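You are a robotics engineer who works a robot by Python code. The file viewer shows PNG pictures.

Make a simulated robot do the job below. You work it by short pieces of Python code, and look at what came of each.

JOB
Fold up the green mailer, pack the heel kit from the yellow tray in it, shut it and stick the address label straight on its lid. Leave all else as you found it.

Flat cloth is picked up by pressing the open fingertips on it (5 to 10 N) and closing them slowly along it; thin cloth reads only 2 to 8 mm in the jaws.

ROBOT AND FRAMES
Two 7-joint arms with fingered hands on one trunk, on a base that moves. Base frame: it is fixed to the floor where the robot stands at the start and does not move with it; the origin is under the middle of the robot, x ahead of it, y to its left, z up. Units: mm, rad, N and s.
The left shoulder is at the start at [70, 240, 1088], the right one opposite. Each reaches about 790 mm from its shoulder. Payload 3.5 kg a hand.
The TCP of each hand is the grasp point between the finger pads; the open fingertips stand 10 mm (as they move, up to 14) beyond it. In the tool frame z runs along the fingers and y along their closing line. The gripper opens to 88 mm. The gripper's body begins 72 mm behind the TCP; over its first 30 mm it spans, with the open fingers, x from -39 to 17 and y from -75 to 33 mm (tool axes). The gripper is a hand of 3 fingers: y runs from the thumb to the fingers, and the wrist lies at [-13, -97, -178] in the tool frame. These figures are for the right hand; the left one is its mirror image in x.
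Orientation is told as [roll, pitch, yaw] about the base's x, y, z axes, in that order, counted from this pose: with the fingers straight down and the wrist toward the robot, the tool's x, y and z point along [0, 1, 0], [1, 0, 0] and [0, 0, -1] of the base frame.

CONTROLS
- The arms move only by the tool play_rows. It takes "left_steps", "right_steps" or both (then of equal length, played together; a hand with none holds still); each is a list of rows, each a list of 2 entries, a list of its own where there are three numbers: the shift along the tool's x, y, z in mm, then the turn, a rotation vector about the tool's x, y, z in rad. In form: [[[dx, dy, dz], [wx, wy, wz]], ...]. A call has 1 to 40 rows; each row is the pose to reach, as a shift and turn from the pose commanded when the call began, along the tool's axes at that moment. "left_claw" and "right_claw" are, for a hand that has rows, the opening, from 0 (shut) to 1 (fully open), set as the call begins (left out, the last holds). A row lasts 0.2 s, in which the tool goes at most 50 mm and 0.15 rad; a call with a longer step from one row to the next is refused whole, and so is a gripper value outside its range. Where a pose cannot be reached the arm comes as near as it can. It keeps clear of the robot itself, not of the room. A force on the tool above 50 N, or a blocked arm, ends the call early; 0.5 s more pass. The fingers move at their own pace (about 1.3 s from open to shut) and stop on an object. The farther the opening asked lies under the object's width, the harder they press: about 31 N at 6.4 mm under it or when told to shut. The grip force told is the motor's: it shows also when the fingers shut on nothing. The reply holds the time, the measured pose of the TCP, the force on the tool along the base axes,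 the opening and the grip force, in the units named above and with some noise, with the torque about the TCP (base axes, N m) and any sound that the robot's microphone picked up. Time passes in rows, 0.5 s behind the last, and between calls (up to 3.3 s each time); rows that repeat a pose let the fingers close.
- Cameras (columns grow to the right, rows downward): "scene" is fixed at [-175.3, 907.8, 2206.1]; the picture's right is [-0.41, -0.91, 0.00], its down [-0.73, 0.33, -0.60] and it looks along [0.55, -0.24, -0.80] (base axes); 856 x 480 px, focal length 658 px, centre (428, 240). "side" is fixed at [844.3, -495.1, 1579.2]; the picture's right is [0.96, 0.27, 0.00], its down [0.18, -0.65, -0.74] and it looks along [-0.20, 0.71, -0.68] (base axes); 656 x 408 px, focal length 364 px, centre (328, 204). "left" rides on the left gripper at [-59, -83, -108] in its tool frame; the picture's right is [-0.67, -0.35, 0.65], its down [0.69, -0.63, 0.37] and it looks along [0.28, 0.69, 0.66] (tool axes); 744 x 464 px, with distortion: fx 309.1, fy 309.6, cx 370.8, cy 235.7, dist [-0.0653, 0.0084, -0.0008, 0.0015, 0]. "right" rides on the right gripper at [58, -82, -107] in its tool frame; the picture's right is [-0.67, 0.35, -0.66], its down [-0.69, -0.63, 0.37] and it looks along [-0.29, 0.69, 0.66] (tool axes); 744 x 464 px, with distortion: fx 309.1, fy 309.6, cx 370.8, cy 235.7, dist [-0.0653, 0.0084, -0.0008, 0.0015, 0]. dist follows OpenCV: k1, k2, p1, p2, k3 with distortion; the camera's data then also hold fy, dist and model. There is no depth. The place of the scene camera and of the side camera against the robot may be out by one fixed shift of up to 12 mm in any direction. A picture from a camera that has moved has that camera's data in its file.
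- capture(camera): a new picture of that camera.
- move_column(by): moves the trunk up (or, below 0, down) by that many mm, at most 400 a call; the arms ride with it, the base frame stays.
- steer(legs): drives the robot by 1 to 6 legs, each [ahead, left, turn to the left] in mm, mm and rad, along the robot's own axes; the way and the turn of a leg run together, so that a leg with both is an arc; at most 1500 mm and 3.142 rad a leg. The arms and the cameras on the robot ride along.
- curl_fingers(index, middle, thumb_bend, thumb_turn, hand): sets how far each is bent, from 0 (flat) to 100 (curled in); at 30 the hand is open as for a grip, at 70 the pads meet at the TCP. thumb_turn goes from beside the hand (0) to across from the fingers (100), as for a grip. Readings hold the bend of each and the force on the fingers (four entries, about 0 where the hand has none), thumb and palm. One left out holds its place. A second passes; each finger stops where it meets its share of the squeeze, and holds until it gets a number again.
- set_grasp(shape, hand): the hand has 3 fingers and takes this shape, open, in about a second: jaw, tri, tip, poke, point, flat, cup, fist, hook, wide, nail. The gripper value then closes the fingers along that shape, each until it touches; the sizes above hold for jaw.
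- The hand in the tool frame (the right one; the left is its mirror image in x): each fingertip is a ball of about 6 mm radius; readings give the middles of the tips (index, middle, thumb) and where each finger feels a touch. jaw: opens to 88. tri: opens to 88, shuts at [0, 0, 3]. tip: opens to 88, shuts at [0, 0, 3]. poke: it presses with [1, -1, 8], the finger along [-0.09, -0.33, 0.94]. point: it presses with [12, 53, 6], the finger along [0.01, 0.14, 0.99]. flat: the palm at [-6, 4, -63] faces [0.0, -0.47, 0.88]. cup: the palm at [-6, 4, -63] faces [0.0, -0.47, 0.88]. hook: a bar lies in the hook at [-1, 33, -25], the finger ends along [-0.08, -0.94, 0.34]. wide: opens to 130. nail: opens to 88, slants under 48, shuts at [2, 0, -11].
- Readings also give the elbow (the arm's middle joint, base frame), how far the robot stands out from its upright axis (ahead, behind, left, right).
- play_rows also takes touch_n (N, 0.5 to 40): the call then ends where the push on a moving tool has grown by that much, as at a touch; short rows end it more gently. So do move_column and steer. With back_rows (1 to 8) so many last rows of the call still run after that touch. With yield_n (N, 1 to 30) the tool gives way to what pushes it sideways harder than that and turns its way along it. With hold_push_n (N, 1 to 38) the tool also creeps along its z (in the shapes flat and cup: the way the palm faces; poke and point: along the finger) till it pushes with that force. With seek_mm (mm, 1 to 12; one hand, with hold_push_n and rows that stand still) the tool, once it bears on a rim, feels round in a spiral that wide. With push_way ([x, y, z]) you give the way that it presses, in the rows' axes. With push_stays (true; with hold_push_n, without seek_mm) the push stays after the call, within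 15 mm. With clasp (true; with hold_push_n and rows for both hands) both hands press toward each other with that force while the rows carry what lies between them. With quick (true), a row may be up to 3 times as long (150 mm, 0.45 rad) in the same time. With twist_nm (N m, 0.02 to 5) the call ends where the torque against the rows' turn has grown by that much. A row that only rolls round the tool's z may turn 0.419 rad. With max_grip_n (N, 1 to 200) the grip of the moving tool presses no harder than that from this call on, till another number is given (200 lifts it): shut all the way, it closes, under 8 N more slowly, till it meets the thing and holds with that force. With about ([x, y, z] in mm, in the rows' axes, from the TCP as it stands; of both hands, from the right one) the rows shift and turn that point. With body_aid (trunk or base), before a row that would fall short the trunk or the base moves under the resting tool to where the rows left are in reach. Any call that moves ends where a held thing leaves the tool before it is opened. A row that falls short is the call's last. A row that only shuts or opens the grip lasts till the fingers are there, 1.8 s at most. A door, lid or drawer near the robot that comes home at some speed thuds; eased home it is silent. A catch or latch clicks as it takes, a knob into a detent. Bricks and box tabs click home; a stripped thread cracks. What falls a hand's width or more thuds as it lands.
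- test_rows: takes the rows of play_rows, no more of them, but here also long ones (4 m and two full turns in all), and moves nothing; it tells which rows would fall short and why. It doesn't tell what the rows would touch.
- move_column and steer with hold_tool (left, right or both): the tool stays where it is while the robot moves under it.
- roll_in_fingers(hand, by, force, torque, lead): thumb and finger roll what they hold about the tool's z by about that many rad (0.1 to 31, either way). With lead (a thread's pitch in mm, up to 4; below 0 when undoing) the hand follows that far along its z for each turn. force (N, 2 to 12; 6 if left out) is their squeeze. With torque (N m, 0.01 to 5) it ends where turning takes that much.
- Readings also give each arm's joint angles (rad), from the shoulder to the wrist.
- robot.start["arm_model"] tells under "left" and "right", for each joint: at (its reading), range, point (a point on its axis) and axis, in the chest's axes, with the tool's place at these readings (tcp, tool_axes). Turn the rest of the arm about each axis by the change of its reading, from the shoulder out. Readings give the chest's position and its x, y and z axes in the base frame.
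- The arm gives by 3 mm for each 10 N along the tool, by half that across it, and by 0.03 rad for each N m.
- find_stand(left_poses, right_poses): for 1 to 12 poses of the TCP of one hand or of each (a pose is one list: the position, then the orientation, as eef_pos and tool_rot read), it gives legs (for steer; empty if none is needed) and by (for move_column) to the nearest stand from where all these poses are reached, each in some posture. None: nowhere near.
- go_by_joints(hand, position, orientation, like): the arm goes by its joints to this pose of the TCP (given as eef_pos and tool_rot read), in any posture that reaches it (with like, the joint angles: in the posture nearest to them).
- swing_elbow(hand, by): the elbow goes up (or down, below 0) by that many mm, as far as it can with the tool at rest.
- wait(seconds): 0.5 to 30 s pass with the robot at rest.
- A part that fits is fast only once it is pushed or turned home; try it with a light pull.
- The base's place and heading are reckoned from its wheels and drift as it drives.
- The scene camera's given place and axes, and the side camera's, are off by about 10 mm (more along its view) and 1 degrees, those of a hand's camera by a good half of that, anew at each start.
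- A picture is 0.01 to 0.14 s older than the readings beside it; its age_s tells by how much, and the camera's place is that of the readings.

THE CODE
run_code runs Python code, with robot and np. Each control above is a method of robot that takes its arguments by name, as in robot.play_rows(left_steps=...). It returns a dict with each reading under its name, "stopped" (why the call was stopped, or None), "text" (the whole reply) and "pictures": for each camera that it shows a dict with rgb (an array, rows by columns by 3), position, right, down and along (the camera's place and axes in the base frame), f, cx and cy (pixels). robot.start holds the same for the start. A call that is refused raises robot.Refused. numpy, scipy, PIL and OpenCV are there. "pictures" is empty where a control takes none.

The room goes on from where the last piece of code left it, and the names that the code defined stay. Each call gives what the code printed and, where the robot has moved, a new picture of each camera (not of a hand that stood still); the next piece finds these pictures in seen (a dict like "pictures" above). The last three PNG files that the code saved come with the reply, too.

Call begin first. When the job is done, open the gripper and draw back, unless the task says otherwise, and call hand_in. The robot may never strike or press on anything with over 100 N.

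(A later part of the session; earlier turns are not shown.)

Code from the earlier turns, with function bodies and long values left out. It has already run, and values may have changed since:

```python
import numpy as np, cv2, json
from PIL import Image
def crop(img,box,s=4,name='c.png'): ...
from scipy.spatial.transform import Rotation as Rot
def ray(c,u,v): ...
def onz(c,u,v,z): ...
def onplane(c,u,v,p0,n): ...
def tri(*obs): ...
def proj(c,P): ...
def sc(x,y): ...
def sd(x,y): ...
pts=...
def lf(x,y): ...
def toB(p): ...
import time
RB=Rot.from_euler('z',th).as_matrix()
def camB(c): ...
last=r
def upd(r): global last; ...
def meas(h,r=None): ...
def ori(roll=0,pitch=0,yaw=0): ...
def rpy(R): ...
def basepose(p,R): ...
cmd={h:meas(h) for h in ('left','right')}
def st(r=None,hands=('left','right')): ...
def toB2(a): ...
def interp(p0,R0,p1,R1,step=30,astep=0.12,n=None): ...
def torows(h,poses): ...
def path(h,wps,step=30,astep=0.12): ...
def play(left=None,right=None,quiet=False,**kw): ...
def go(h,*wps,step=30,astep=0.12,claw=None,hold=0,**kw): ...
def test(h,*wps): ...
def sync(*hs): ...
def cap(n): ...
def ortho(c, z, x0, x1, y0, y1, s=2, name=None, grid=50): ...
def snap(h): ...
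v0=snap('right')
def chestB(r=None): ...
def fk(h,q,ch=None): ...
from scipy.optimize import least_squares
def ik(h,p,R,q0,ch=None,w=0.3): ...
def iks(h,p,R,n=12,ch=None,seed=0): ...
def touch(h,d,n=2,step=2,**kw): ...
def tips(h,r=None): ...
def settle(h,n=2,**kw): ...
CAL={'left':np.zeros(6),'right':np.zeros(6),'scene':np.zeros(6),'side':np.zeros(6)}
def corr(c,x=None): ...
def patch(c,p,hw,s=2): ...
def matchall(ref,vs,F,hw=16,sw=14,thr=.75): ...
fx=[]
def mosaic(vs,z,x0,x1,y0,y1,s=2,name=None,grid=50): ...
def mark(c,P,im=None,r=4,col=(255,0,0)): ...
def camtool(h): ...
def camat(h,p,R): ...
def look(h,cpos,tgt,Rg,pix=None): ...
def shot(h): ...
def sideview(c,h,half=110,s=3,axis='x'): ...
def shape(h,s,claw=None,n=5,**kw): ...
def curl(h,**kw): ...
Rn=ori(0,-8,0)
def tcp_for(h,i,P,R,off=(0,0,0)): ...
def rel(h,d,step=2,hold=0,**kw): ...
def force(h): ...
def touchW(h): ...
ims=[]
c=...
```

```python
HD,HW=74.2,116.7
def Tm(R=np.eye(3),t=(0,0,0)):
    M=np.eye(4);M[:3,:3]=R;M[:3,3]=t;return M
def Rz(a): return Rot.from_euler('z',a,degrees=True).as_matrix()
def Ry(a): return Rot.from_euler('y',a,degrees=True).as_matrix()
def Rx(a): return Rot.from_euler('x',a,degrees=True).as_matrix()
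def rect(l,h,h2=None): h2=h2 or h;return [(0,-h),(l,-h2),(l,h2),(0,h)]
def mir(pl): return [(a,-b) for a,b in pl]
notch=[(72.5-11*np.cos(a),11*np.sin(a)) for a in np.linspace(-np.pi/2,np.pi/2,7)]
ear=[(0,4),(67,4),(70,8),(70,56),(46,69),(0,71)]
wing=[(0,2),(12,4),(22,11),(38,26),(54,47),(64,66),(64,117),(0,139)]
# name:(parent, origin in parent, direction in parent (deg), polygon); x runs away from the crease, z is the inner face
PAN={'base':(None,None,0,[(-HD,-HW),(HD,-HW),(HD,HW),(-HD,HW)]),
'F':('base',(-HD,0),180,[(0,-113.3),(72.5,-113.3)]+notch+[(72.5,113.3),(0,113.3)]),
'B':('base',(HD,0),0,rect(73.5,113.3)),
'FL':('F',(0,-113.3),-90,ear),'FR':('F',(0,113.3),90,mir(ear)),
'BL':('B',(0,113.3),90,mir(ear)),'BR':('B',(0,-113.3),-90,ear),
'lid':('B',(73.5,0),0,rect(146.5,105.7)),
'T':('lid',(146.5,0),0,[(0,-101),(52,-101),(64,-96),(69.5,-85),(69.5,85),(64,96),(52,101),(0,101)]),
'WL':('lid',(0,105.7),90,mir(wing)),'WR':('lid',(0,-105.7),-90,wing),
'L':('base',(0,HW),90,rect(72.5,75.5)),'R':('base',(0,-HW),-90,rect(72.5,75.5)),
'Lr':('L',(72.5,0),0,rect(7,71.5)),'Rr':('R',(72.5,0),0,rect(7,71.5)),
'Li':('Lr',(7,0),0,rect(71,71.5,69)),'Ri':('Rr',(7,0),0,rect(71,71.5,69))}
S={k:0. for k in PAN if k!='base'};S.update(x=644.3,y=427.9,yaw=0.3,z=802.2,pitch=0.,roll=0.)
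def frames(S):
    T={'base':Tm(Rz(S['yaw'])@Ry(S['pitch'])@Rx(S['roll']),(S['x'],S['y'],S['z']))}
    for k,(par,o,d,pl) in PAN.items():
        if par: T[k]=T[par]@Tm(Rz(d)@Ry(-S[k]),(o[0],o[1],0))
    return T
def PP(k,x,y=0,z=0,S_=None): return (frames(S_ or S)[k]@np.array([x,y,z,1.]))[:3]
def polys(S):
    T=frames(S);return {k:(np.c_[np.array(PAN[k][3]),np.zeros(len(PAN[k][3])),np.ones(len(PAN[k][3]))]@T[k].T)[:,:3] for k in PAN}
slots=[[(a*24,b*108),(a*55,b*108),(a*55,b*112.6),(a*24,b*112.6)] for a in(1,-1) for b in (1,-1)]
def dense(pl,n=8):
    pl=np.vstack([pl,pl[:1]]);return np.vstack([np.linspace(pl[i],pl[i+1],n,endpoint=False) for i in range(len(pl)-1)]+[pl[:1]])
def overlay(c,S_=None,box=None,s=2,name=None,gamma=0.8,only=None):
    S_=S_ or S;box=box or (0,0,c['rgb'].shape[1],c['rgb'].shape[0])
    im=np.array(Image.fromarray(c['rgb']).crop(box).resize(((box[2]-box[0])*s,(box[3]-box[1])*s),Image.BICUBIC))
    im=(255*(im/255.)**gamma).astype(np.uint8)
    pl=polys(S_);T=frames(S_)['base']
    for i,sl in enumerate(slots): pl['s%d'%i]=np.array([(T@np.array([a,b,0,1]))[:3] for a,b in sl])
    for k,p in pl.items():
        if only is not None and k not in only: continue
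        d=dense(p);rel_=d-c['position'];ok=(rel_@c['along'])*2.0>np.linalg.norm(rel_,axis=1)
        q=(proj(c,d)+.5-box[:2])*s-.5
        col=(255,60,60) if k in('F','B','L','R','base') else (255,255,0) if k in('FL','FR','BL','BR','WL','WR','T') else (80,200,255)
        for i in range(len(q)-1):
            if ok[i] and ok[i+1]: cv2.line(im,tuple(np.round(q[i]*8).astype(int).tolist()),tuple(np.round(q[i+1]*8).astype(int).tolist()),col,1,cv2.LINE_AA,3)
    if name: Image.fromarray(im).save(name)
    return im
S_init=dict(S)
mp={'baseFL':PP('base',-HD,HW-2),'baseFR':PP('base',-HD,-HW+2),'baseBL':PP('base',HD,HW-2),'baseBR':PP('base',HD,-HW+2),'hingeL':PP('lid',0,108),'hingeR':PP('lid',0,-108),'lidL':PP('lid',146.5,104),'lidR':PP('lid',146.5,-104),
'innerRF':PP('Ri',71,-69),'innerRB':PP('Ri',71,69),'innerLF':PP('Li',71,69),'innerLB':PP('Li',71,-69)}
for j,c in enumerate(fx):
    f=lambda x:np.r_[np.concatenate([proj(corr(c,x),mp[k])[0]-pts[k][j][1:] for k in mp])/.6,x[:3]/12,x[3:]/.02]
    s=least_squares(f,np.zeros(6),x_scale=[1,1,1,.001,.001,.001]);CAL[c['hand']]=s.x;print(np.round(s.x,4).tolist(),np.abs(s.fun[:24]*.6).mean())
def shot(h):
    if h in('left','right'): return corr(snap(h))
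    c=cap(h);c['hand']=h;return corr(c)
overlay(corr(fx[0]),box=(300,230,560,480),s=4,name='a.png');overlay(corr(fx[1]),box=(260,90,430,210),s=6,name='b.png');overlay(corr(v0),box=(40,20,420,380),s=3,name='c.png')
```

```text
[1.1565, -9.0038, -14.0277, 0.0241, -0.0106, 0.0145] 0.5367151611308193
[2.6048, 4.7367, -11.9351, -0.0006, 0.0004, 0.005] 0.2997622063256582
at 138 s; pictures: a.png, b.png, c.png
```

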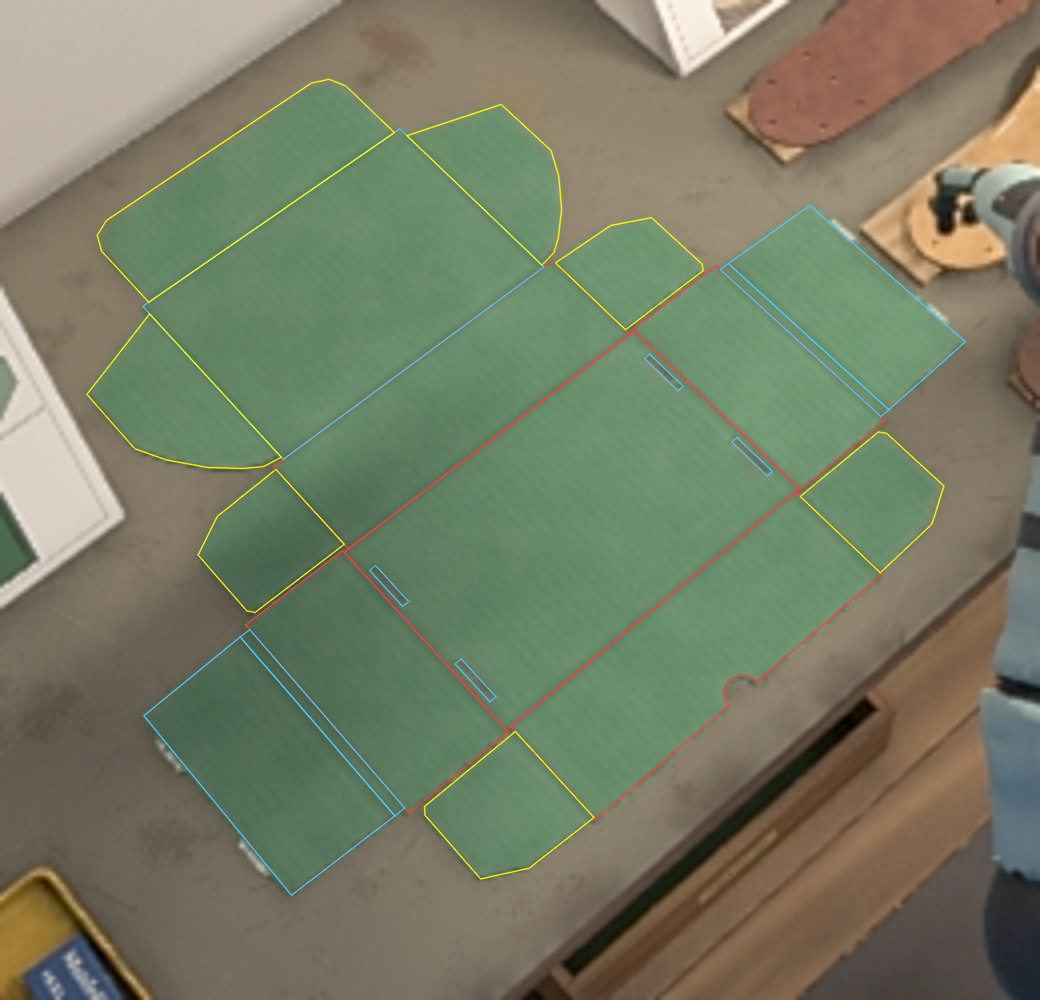

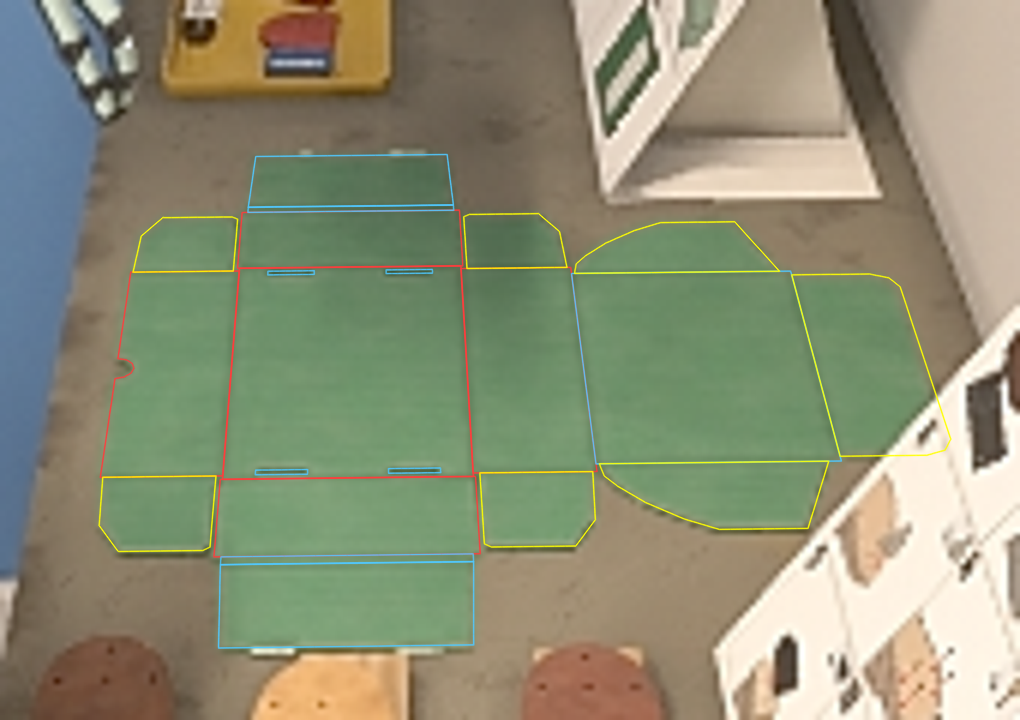

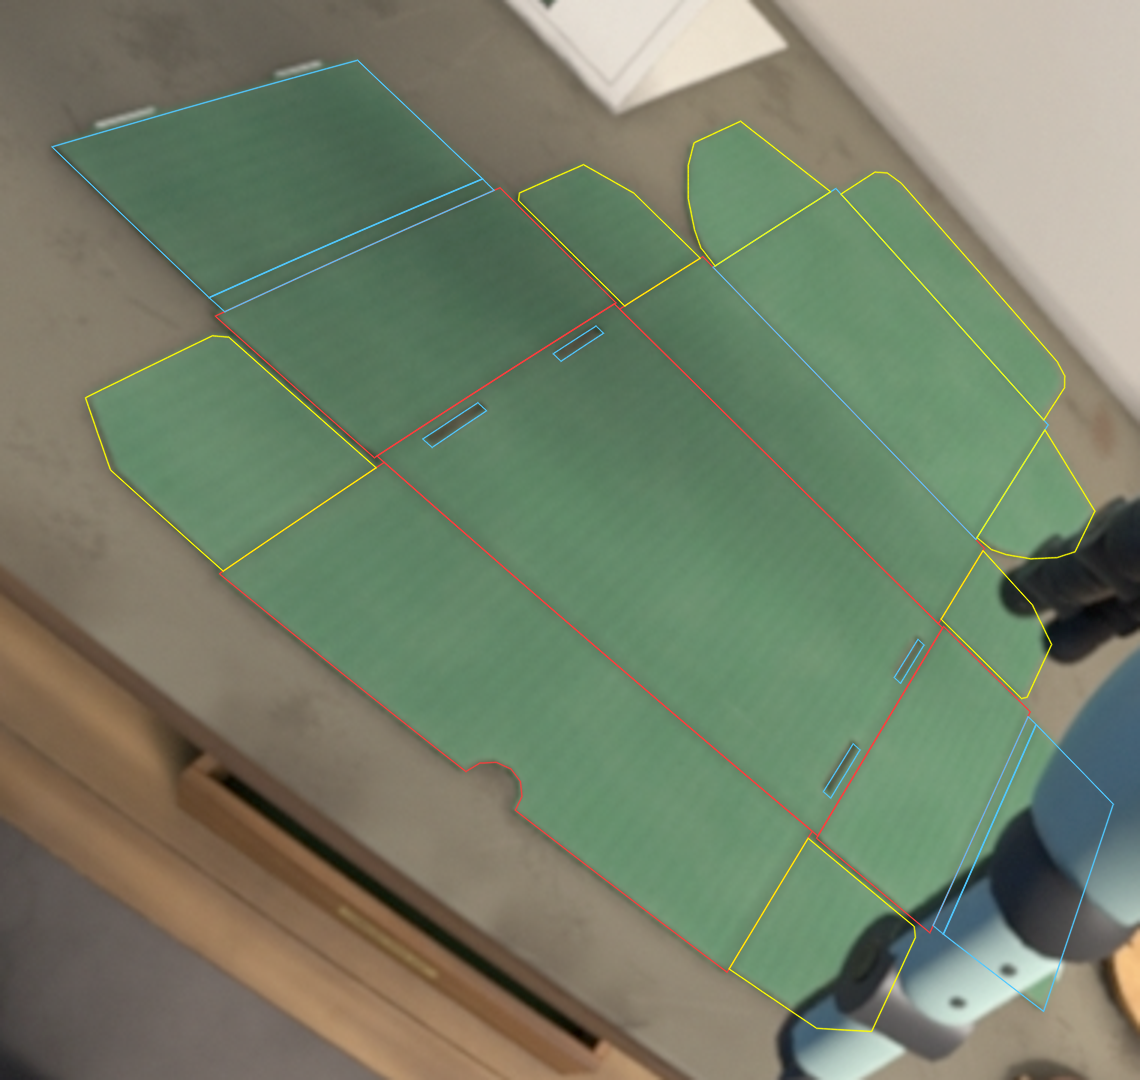

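```python
from scipy.ndimage import map_coordinates, gaussian_filter
from matplotlib.path import Path as MPath
```

```text
Traceback (most recent call last):
  File "code20", line 3, in <module>
    from matplotlib.path import Path as MPath
ModuleNotFoundError: No module named 'matplotlib'
at 138 s; pictures: none, as the robot has not moved
```

```python
from scipy.ndimage import map_coordinates, gaussian_filter
def inpoly(pl,q):
    pl=np.array(pl,float);x,y=q[:,0],q[:,1];ins=np.zeros(len(q),bool)
    for i in range(len(pl)):
        (x1,y1),(x2,y2)=pl[i],pl[(i+1)%len(pl)]
        if y1!=y2: ins^=((y1>y)!=(y2>y))&(x<(x2-x1)*(y-y1)/(y2-y1)+x1)
    return ins
SAM=[]
for k,(par,o,d,pl) in PAN.items():
    lists=[pl]+(slots if k=='base' else [])
    for li,pl_ in enumerate(lists):
        pl_=np.array(pl_,float)
        for i in range(len(pl_)):
            a,b=pl_[i],pl_[(i+1)%len(pl_)];L=np.linalg.norm(b-a)
            if L<8 or (k=='base' and li==0): continue
            n=max(1,int(L/7))
            for t in (np.arange(n)+.5)/n: SAM.append((k,a+(b-a)*t,(b-a)/L,li>0,abs(a[0])+abs(b[0])==0))
SK=np.array([s[0] for s in SAM]);SP=np.array([[*s[1],0,1] for s in SAM]);SD=np.array([[*s[2],0,0] for s in SAM]);SIDX={k:np.where(SK==k)[0] for k in PAN}
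SCR=np.array([s[4] for s in SAM])
def sampts(S_):
    T=frames(S_);P_=np.zeros((len(SK),3));D_=P_.copy()
    for k,ix in SIDX.items(): P_[ix]=(SP[ix]@T[k].T)[:,:3];D_[ix]=(SD[ix]@T[k].T)[:,:3]
    return P_,D_,T
def visible(c,P_,T):
    vis=np.ones(len(P_),bool);o=c['position']
    for k in PAN:
        Ti=np.linalg.inv(T[k]);ol=(Ti@np.r_[o,1])[:3];pl=P_@Ti[:3,:3].T+Ti[:3,3]
        with np.errstate(all='ignore'):
            t=ol[2]/(ol[2]-pl[:,2]);q=ol[:2]+(pl[:,:2]-ol[:2])*t[:,None]
        hit=(t>0)&(t<1)&(np.abs(pl[:,2])>1.0)&(SK!=k)
        vis&=~(hit&inpoly(PAN[k][3],np.nan_to_num(q)))
    return vis
def feat(c):
    if '_f' not in c:
        im=gaussian_filter(c['rgb'].astype(np.float32),(.7,.7,0))+4
        g=np.log(im[...,1]/np.maximum(im[...,0],im[...,2]))
        c['_f']=(np.clip(g/.3,0,1),np.log(im[...,1]))
    return c['_f']
def fit(cams,keys,S0=None,Rs=(14,9,5,3,2.5),prior=0.02,verbose=True):
    S_=dict(S0 or S);x0=np.array([S_[k] for k in keys]);x=x0.copy()
    for Rm in Rs:
        P_,D_,T=sampts(S_);obs=[]
        for c in cams:
            G,Lm=feat(c);H,W=G.shape;rel_=P_-c['position'];z=rel_@c['along']
            ok=visible(c,P_,T)&(z*2>np.linalg.norm(rel_,axis=1))
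            q=proj(c,P_);t=proj(c,P_+D_)-q;tl=np.linalg.norm(t,axis=1);t/=tl[:,None]+1e-9;n=np.c_[-t[:,1],t[:,0]]
            ok&=(q[:,0]>3)&(q[:,0]<W-4)&(q[:,1]>3)&(q[:,1]<H-4)
            ix=np.where(ok)[0]
            if not len(ix): continue
            sc_=c['f']/z[ix];Rp=np.maximum(Rm*sc_,1.6)
            ss=np.linspace(-1,1,41)[None]*Rp[:,None]
            def smp(I,off):
                acc=0
                for tt in(-1.5,0,1.5):
                    xy=q[ix,None]+n[ix,None]*(ss+off)[...,None]+t[ix,None]*tt
                    acc=acc+map_coordinates(I,[xy[...,1],xy[...,0]],order=1,mode='nearest')
                return acc/3
            g1,g2,l1,l2=smp(G,-1.2),smp(G,1.2),smp(Lm,-1.2),smp(Lm,1.2)
            sco=(np.abs(g1-g2)+np.minimum(np.abs(l1-l2),.4)*np.minimum(g1,g2)*2)*(np.maximum(smp(G,-2.5),smp(G,2.5))>.6)
            sco=sco*np.exp(-.5*(ss/Rp[:,None])**2)
            j=sco.argmax(1);m=sco.max(1);gd=(m>.15)&(j>0)&(j<40)
            ix2=ix[gd];obs.append((c,ix2,q[ix2]+n[ix2]*ss[gd,j[gd]][:,None],n[ix2],np.minimum(m[gd]*2,1)**.5/np.maximum(sc_[gd],.8)))
        def f(x):
            Sx=dict(S_);Sx.update(zip(keys,x));Px=sampts(Sx)[0]
            return np.concatenate([((proj(c,Px[ix])-uv)*n).sum(1)*w for c,ix,uv,n,w in obs]+[(x-x0)*prior])
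        s=least_squares(f,x,loss='cauchy',f_scale=max(Rm/4,.8),max_nfev=12);x=s.x;S_.update(zip(keys,map(float,x)))
    if verbose:
        cnt={k:sum(int((SK[o[1]]==k).sum()) for o in obs) for k in keys if k in PAN}
        print('fit',{k:round(S_[k],1) for k in keys},'med',round(float(np.median(np.abs(s.fun))),2),'n',len(s.fun),cnt)
    return S_
def allshots(hs=('scene','side','left','right')):
    global CS
    CS={h:shot(h) for h in hs};return list(CS.values())
BOX={'scene':(300,220,570,480),'side':(250,50,440,220),'left':None,'right':None}
def show(S_=None):
    ims=[]
    if 'scene' in CS: ims.append(overlay(CS['scene'],S_,BOX['scene'],3))
    if 'side' in CS: ims.append(overlay(CS['side'],S_,BOX['side'],4))
    if ims:
        H=max(i.shape[0] for i in ims);Image.fromarray(np.hstack([np.pad(i,((0,H-i.shape[0]),(0,0),(0,0))) for i in ims])).save('a.png')
    for h,n in(('left','b.png'),('right','c.png')):
        if h in CS: overlay(CS[h],S_,None,2,n)
cs=allshots();t0=time.time()
S=fit(cs,['x','y','yaw'],Rs=(25,18,12,8,5,3));S=fit(cs,['x','y','yaw','F'],Rs=(5,3,2));print(time.time()-t0);show()
```

```text
fit {'x': 651.4, 'y': 428.0, 'yaw': 2.3} med 0.49 n 1498 {}
fit {'x': 651.3, 'y': 428.1, 'yaw': 2.3, 'F': 0.1} med 0.47 n 1480 {'F': 125}
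2.9339725971221924
at 138 s; pictures: a.png, b.png, c.png
```

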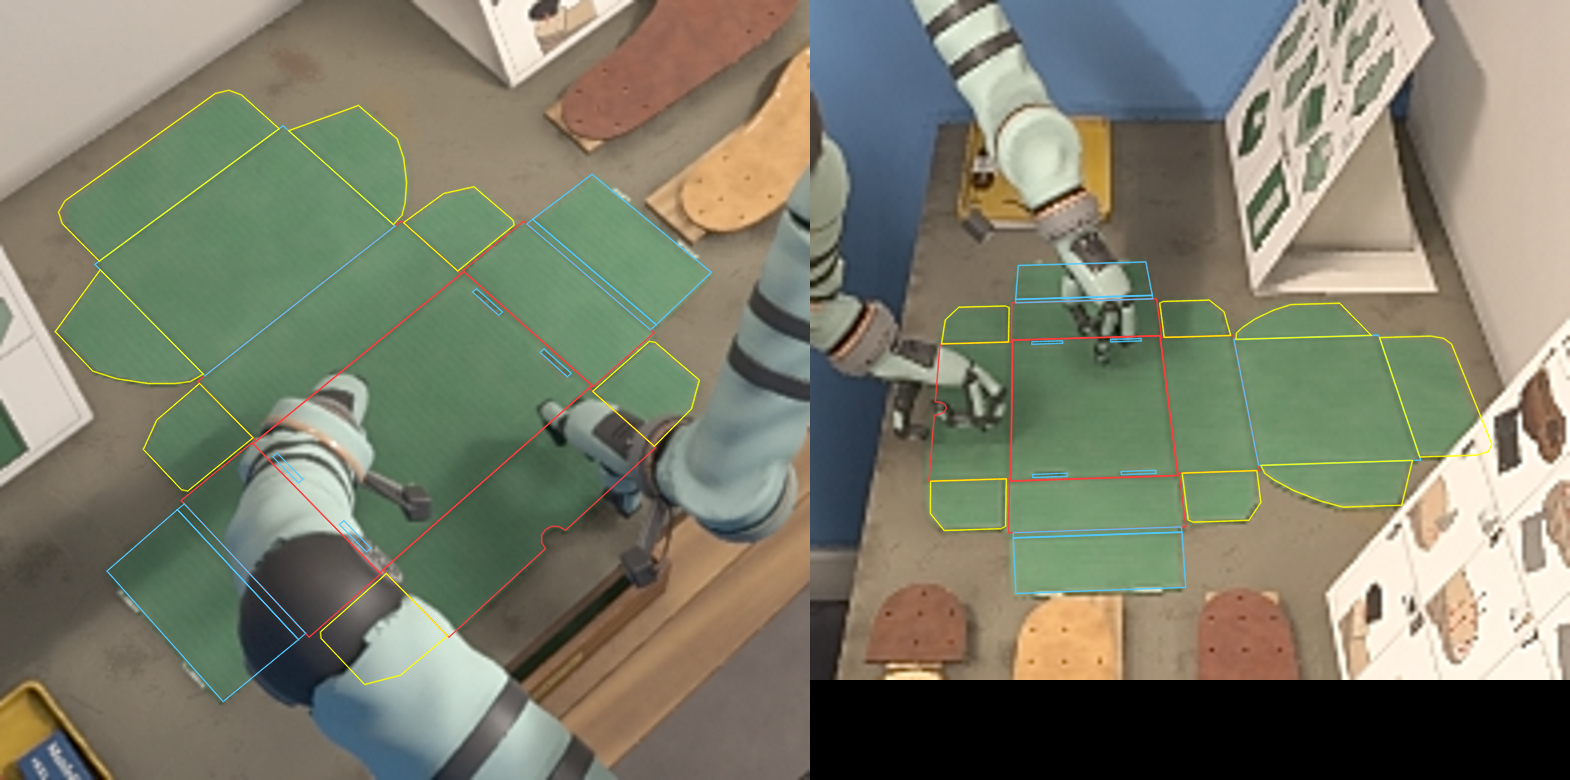

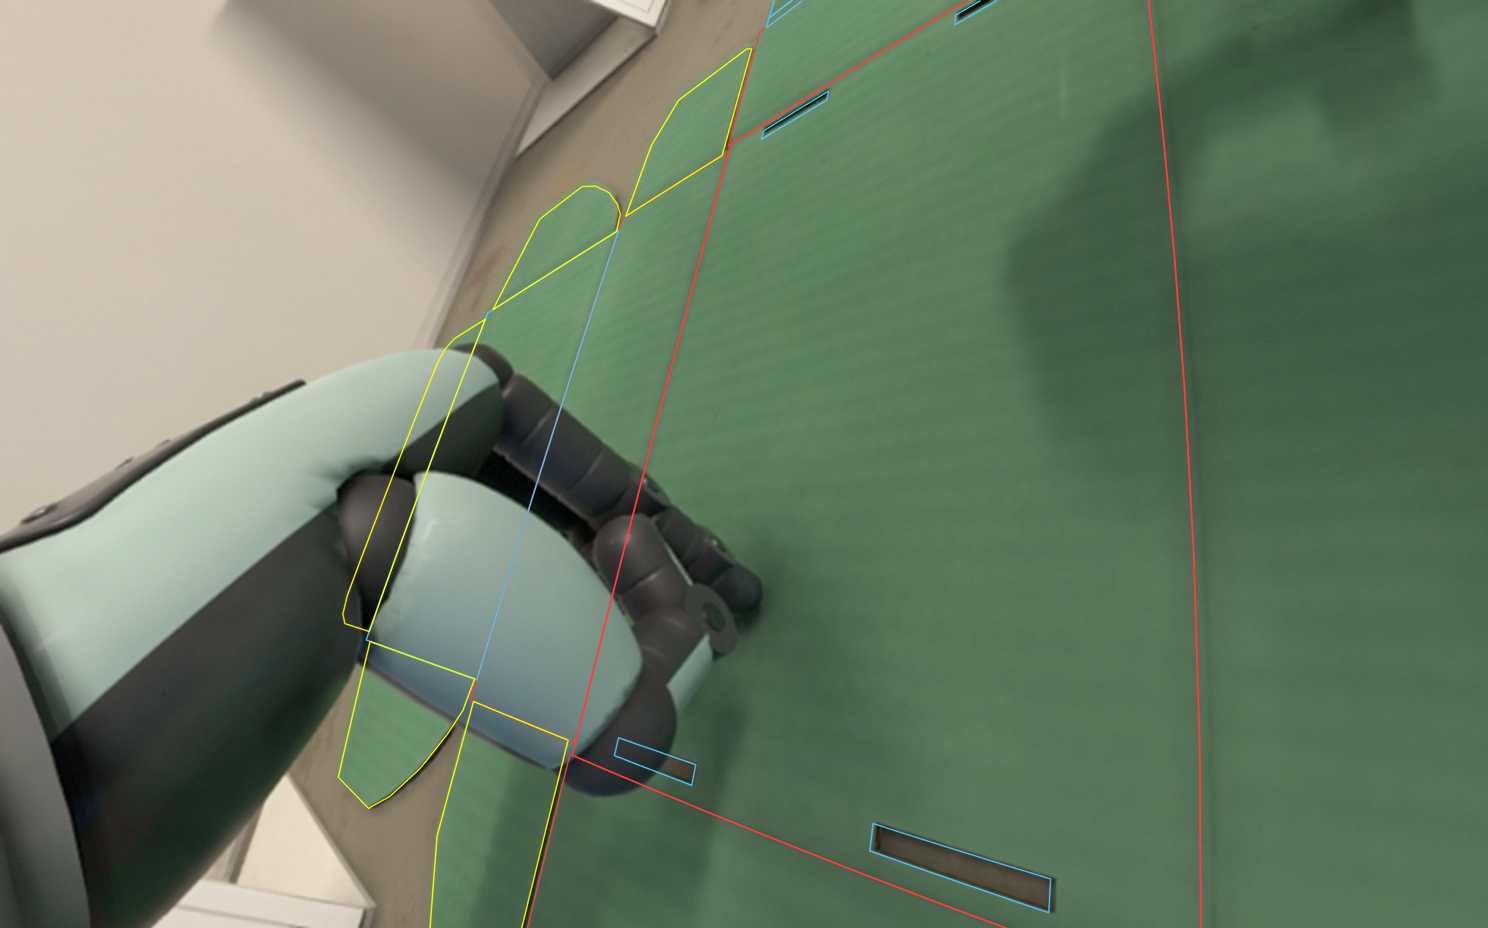

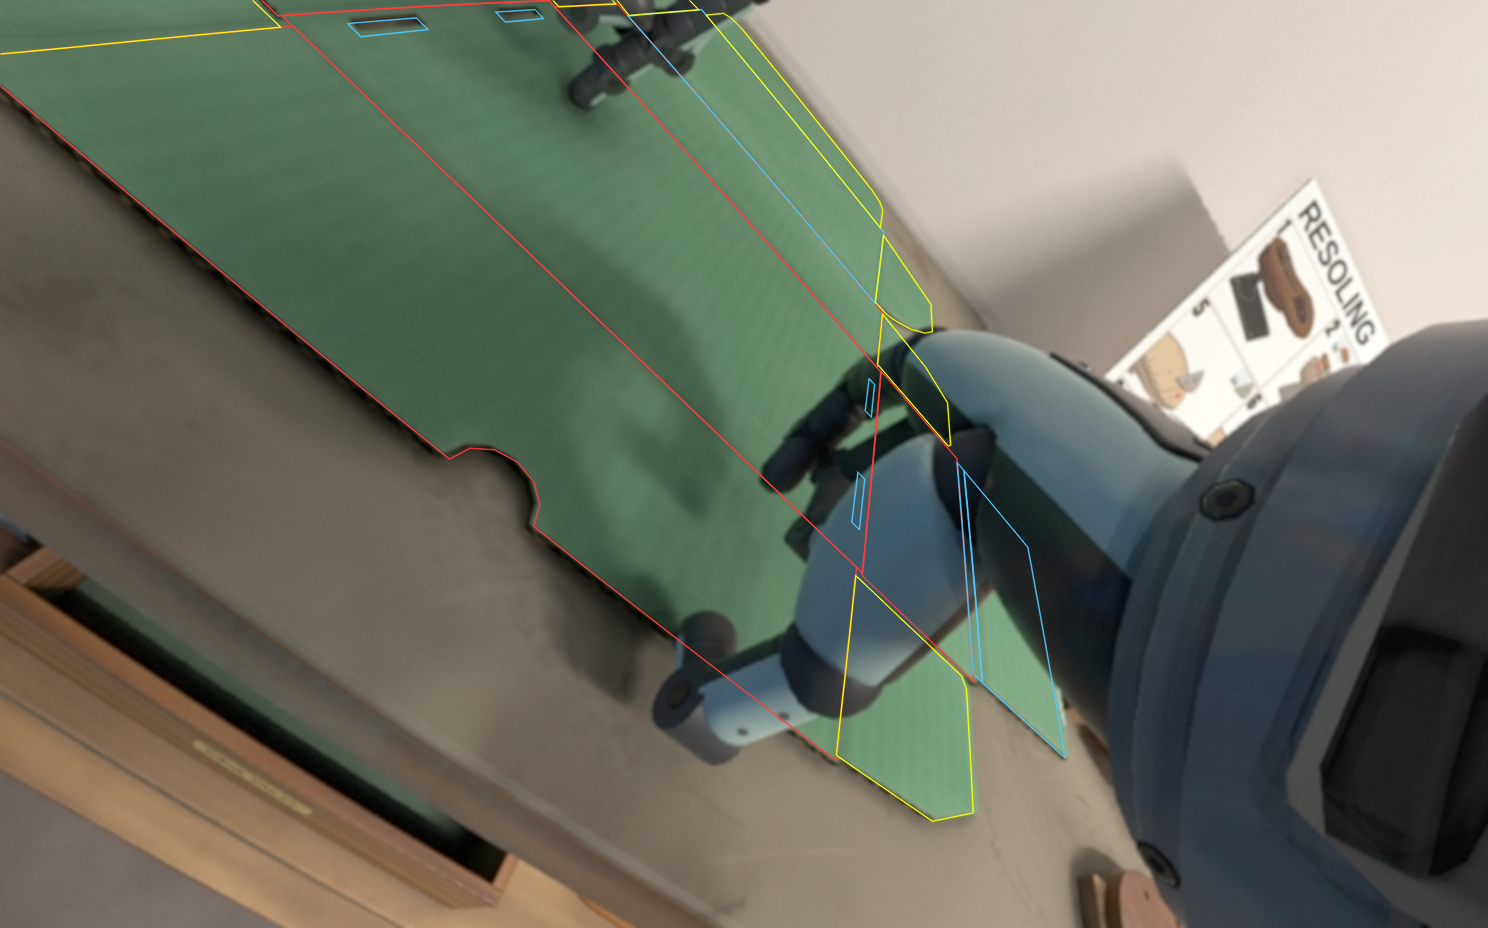

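```python
go('right',([490,330,880],None),quiet=True)
sync('left');rel('left',[0,0,45],step=15,quiet=True)
shape('left','jaw',1.0)
c0=PP('base',25,0)
go('left',([c0[0],c0[1],850],ori(0,0,-75)),([c0[0],c0[1],822],None),hold=1)
touch('left',[0,0,-18],3,step=1.5)
play(left=[cmd['left']]*6,hold_push_n=10)
p,R=cmd['left']
play(left=interp(p,R,p+[-35,15,0],Rz(-2.3)@R,step=4)+[(p+[-35,15,0],Rz(-2.3)@R)]*2,hold_push_n=10)
S.update(x=S['x']-35,y=S['y']+15,yaw=0)
cs=allshots();S=fit(cs,['x','y','yaw'],Rs=(25,18,12,8,5,3));show()
```

```text
t=144.9 stopped=None robotB [ 55.6 390.3   0. ] out [654.0, 264.0, 325.0, 337.0] trunk [-175.0, 279.0]
  left p [675.8 431.  819.8] rpy [ -0.1   0.1 -74.8] F [-0.6 -0.3 -0.2] open 81.4 gf 0.0 ff [0.0, 0.0, 0.0, 0.0, 0.0, 0.1] elb [ 448.3  644.6 1160. ]
  >> left joints allow a turn about the tool's z of: [0.524, -0.698]
t=147.2 stopped=stopped in row 7 (left hand): the force on the tool changed by as much as was asked; the commanded pose now lies on the row's line, as far along as the tool got robotB [ 55.6 390.3   0. ] out [655.0, 264.0, 323.0, 337.0] trunk [-175.0, 279.0]
  left p [675.7 428.7 812.1] rpy [ -0.1   0.1 -74.7] F [0.1 0.7 0.8] open 81.4 gf 0.0 ff [0.1, 0.4, 0.0, 0.0, 0.0, 0.0] elb [ 452.3  645.7 1152. ]
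  >> left joints allow a turn about the tool's z of: [0.524, -0.698]
  >> stopped in row 7 (left hand): the force on the tool changed by as much as was asked; the commanded pose now lies on the row's line, as far along as the tool got
t=149.1 stopped=None robotB [ 55.6 390.3   0. ] out [654.0, 264.0, 326.0, 337.0] trunk [-175.0, 279.0]
  left p [676.  428.6 812.6] rpy [  0.1  -0.9 -74.9] F [-2.1  1.5  9.6] open 81.4 gf 0.0 ff [0.1, 10.0, 0.0, 0.1, 0.0, 0.1] elb [ 451.   644.4 1147.9]
  >> left joints allow a turn about the tool's z of: [0.524, -0.698]
t=152.2 stopped=None robotB [ 55.6 390.3   0. ] out [621.0, 264.0, 353.0, 337.0] trunk [-175.0, 279.0]
  left p [643.1 444.1 811.1] rpy [  0.3  -0.8 -76.9] F [ 3.7 -2.  10.3] open 81.0 gf 0.0 ff [0.0, 10.1, 0.0, 0.0, 0.1, 0.0] elb [ 442.1  674.3 1165.6]
  >> left joints allow a turn about the tool's z of: [0.873, -1.745]
fit {'x': 650.4, 'y': 429.7, 'yaw': 2.2} med 0.46 n 1445 {}
at 155 s; pictures: scene, right, left, side, a.png, b.png, c.png
```

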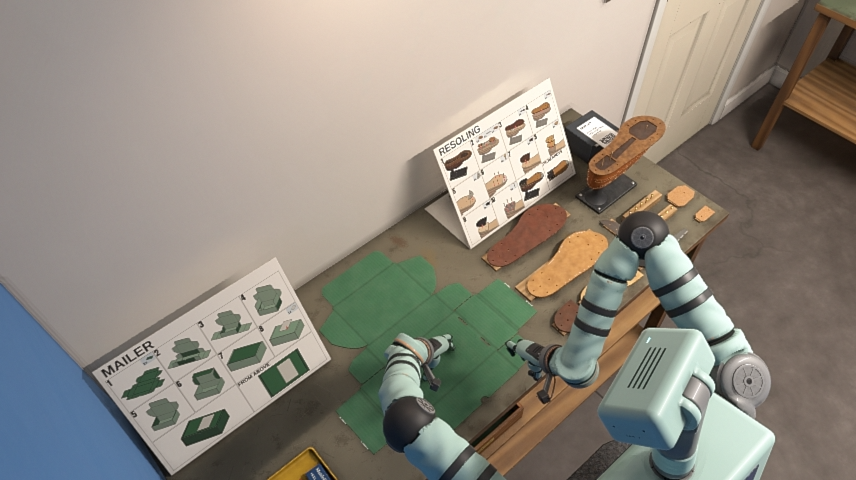

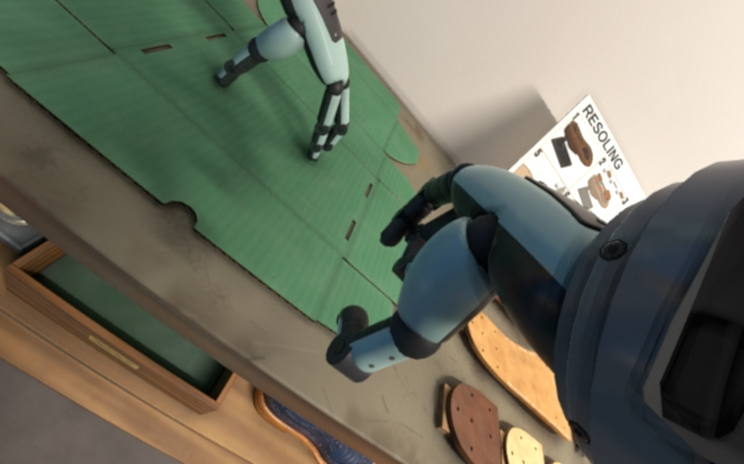

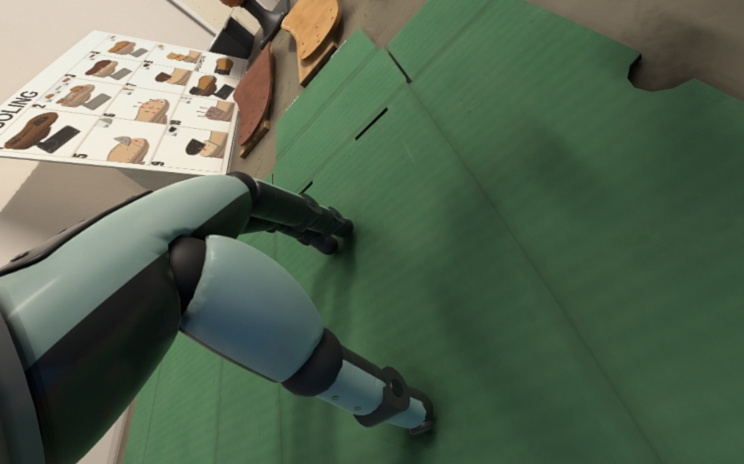

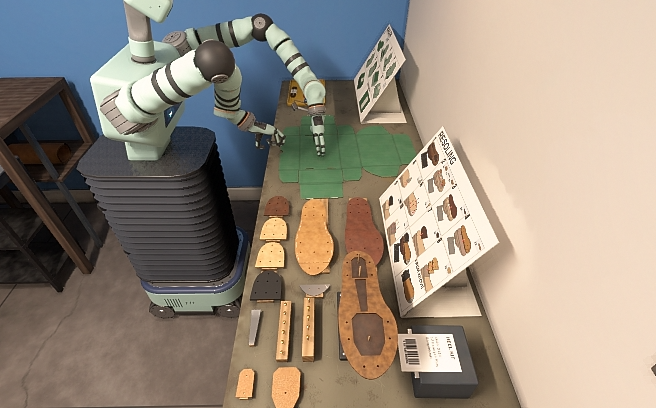

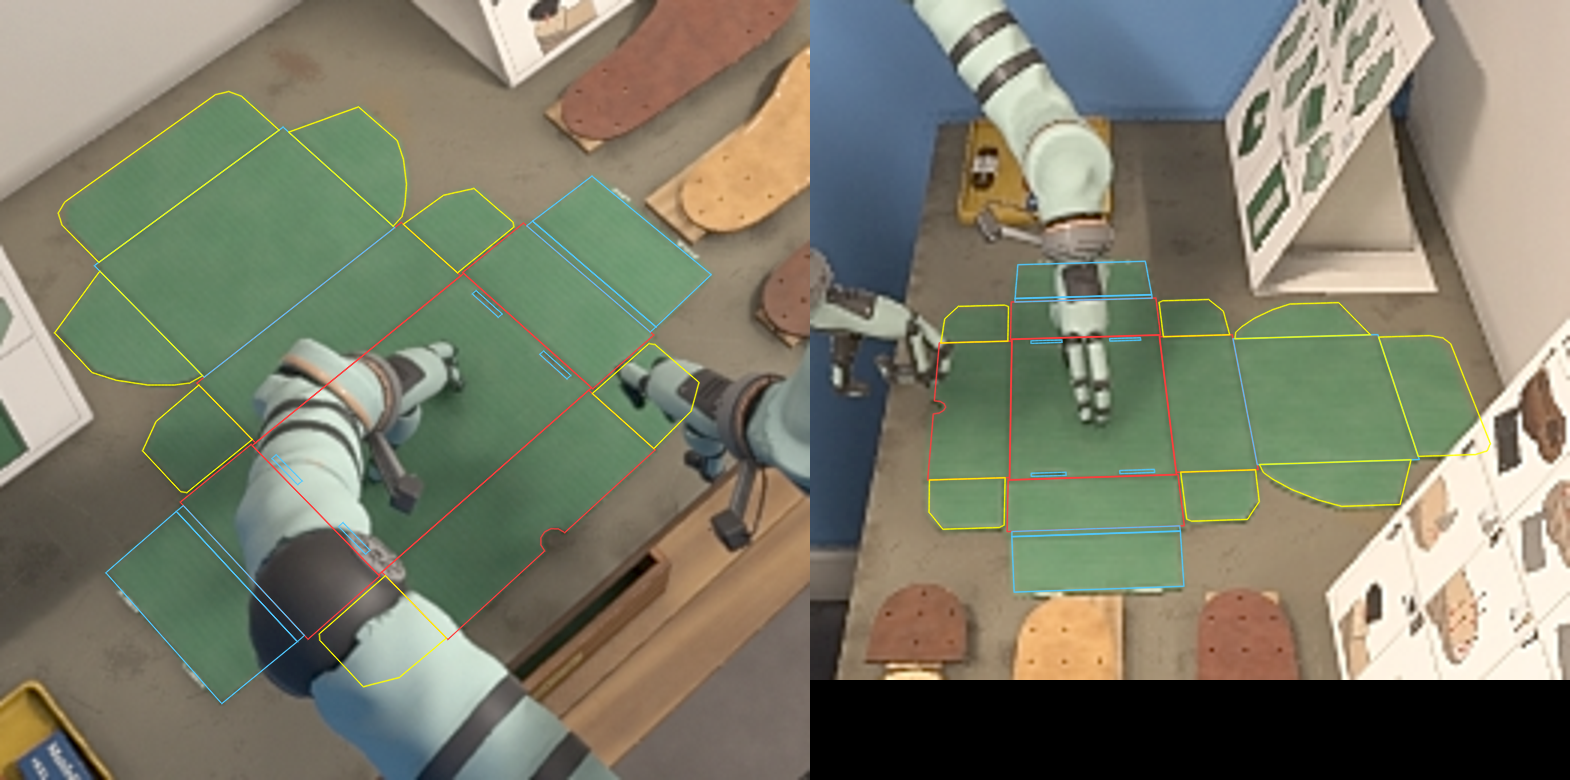

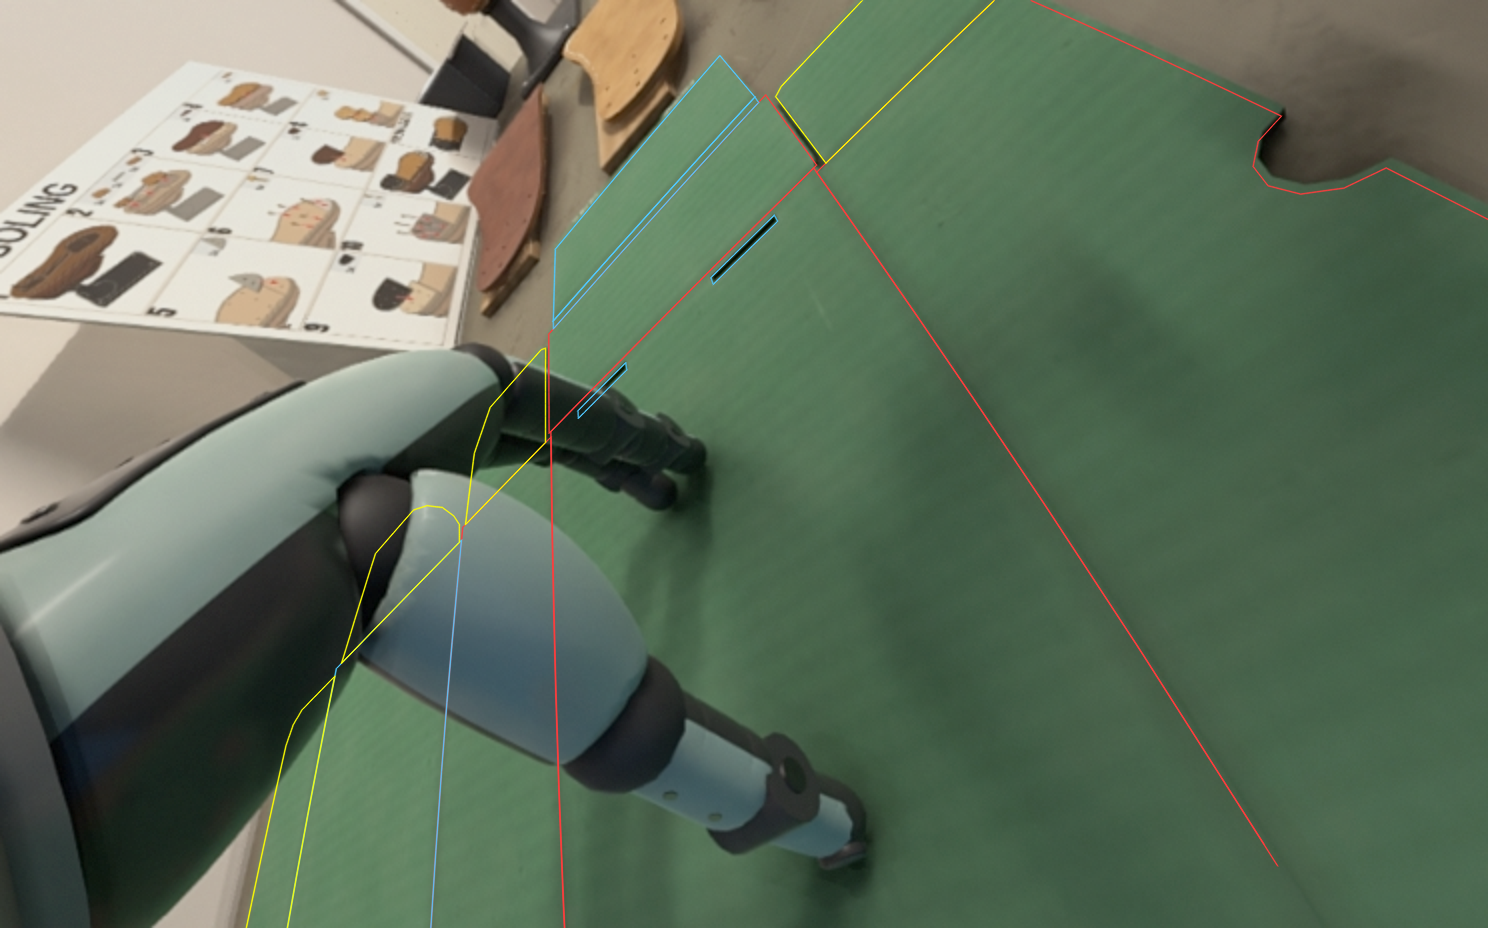

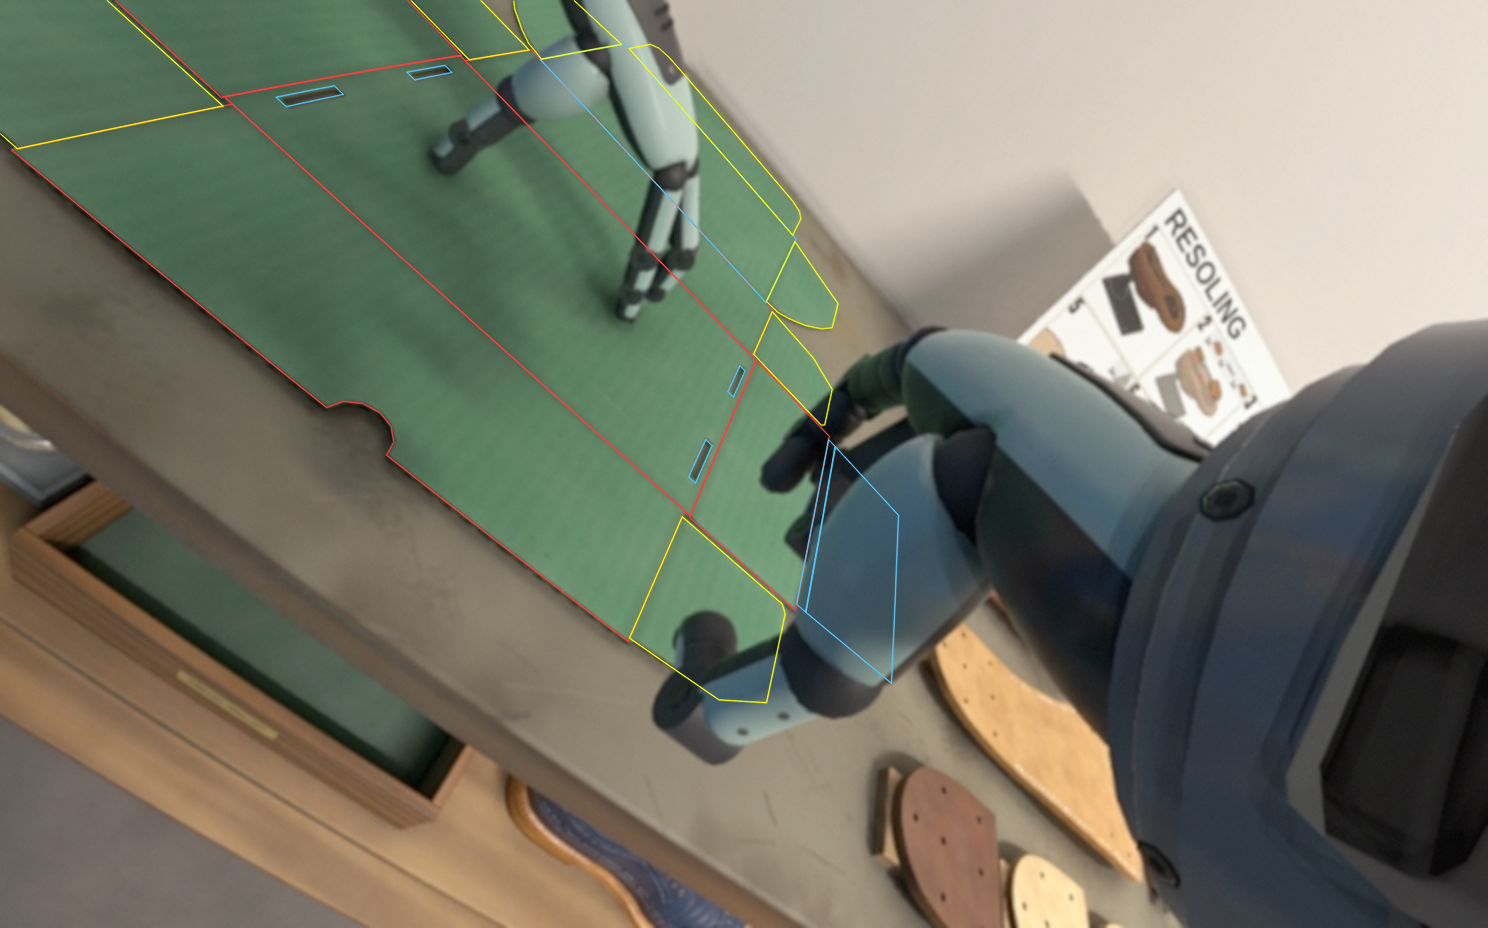

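```python
print(last['left_touch'],last['left_fingertips'])
sync('left');rel('left',[0,0,25],step=10,quiet=True)
shape('left','wide',1.0)
print(last['left_fingertips'])
c0=PP('base',25,0)
go('left',([c0[0],c0[1],825],ori(0,0,-75)),([c0[0],c0[1],808],None),hold=1,quiet=True)
touch('left',[0,0,-18],3,step=1.5,quiet=True)
play(left=[cmd['left']]*6,hold_push_n=10);print(last['left_touch'],last['left_fingertips'])
p,R=cmd['left']
play(left=interp(p,R,p+[-12,5,0],R,step=3)+[(p+[-12,5,0],R)]*2,hold_push_n=10)
cs=allshots();S=fit(cs,['x','y','yaw'],Rs=(18,12,8,5,3))
```

```text
[None, [8.9, 51.5, 9.2], None] [[-5.5, 49.7, 2.1], [8.7, 50.2, 2.5], [0.2, -49.5, 1.9]]
[[-4.9, 70.6, -12.3], [9.4, 70.3, -10.7], [0.1, -70.9, -13.0]]
t=164.6 stopped=None robotB [ 55.6 390.3   0. ] out [653.0, 264.0, 324.0, 336.0] trunk [-175.0, 279.0]
  left p [673.9 430.7 795.4] rpy [  0.1  -0.3 -75.5] F [-1.9  2.1 11.9] open 129.6 gf 0.0 ff [0.2, 10.0, 0.1, 0.0, 1.0, 0.1] elb [ 451.6  645.7 1139.4]
  >> left joints allow a turn about the tool's z of: [0.524, -0.698]
[None, [8.2, 76.0, -6.7], [0.6, -71.3, -8.0]] [[-4.5, 70.4, -12.3], [9.8, 71.5, -12.0], [0.1, -70.9, -13.0]]
t=166.5 stopped=None robotB [ 55.6 390.3   0. ] out [643.0, 264.0, 333.0, 337.0] trunk [-175.0, 279.0]
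  left p [663.6 433.8 795.8] rpy [  0.2  -0.3 -75.2] F [ 3.6 -1.9  9.6] open 129.6 gf 0.1 ff [0.1, 8.8, 0.1, 0.0, 1.2, 0.0] elb [ 450.1  650.3 1147.1]
  >> left joints allow a turn about the tool's z of: [0.524, -0.698]
fit {'x': 649.0, 'y': 430.2, 'yaw': 2.0} med 0.48 n 1452 {}
at 167 s; pictures: scene, left, side
```

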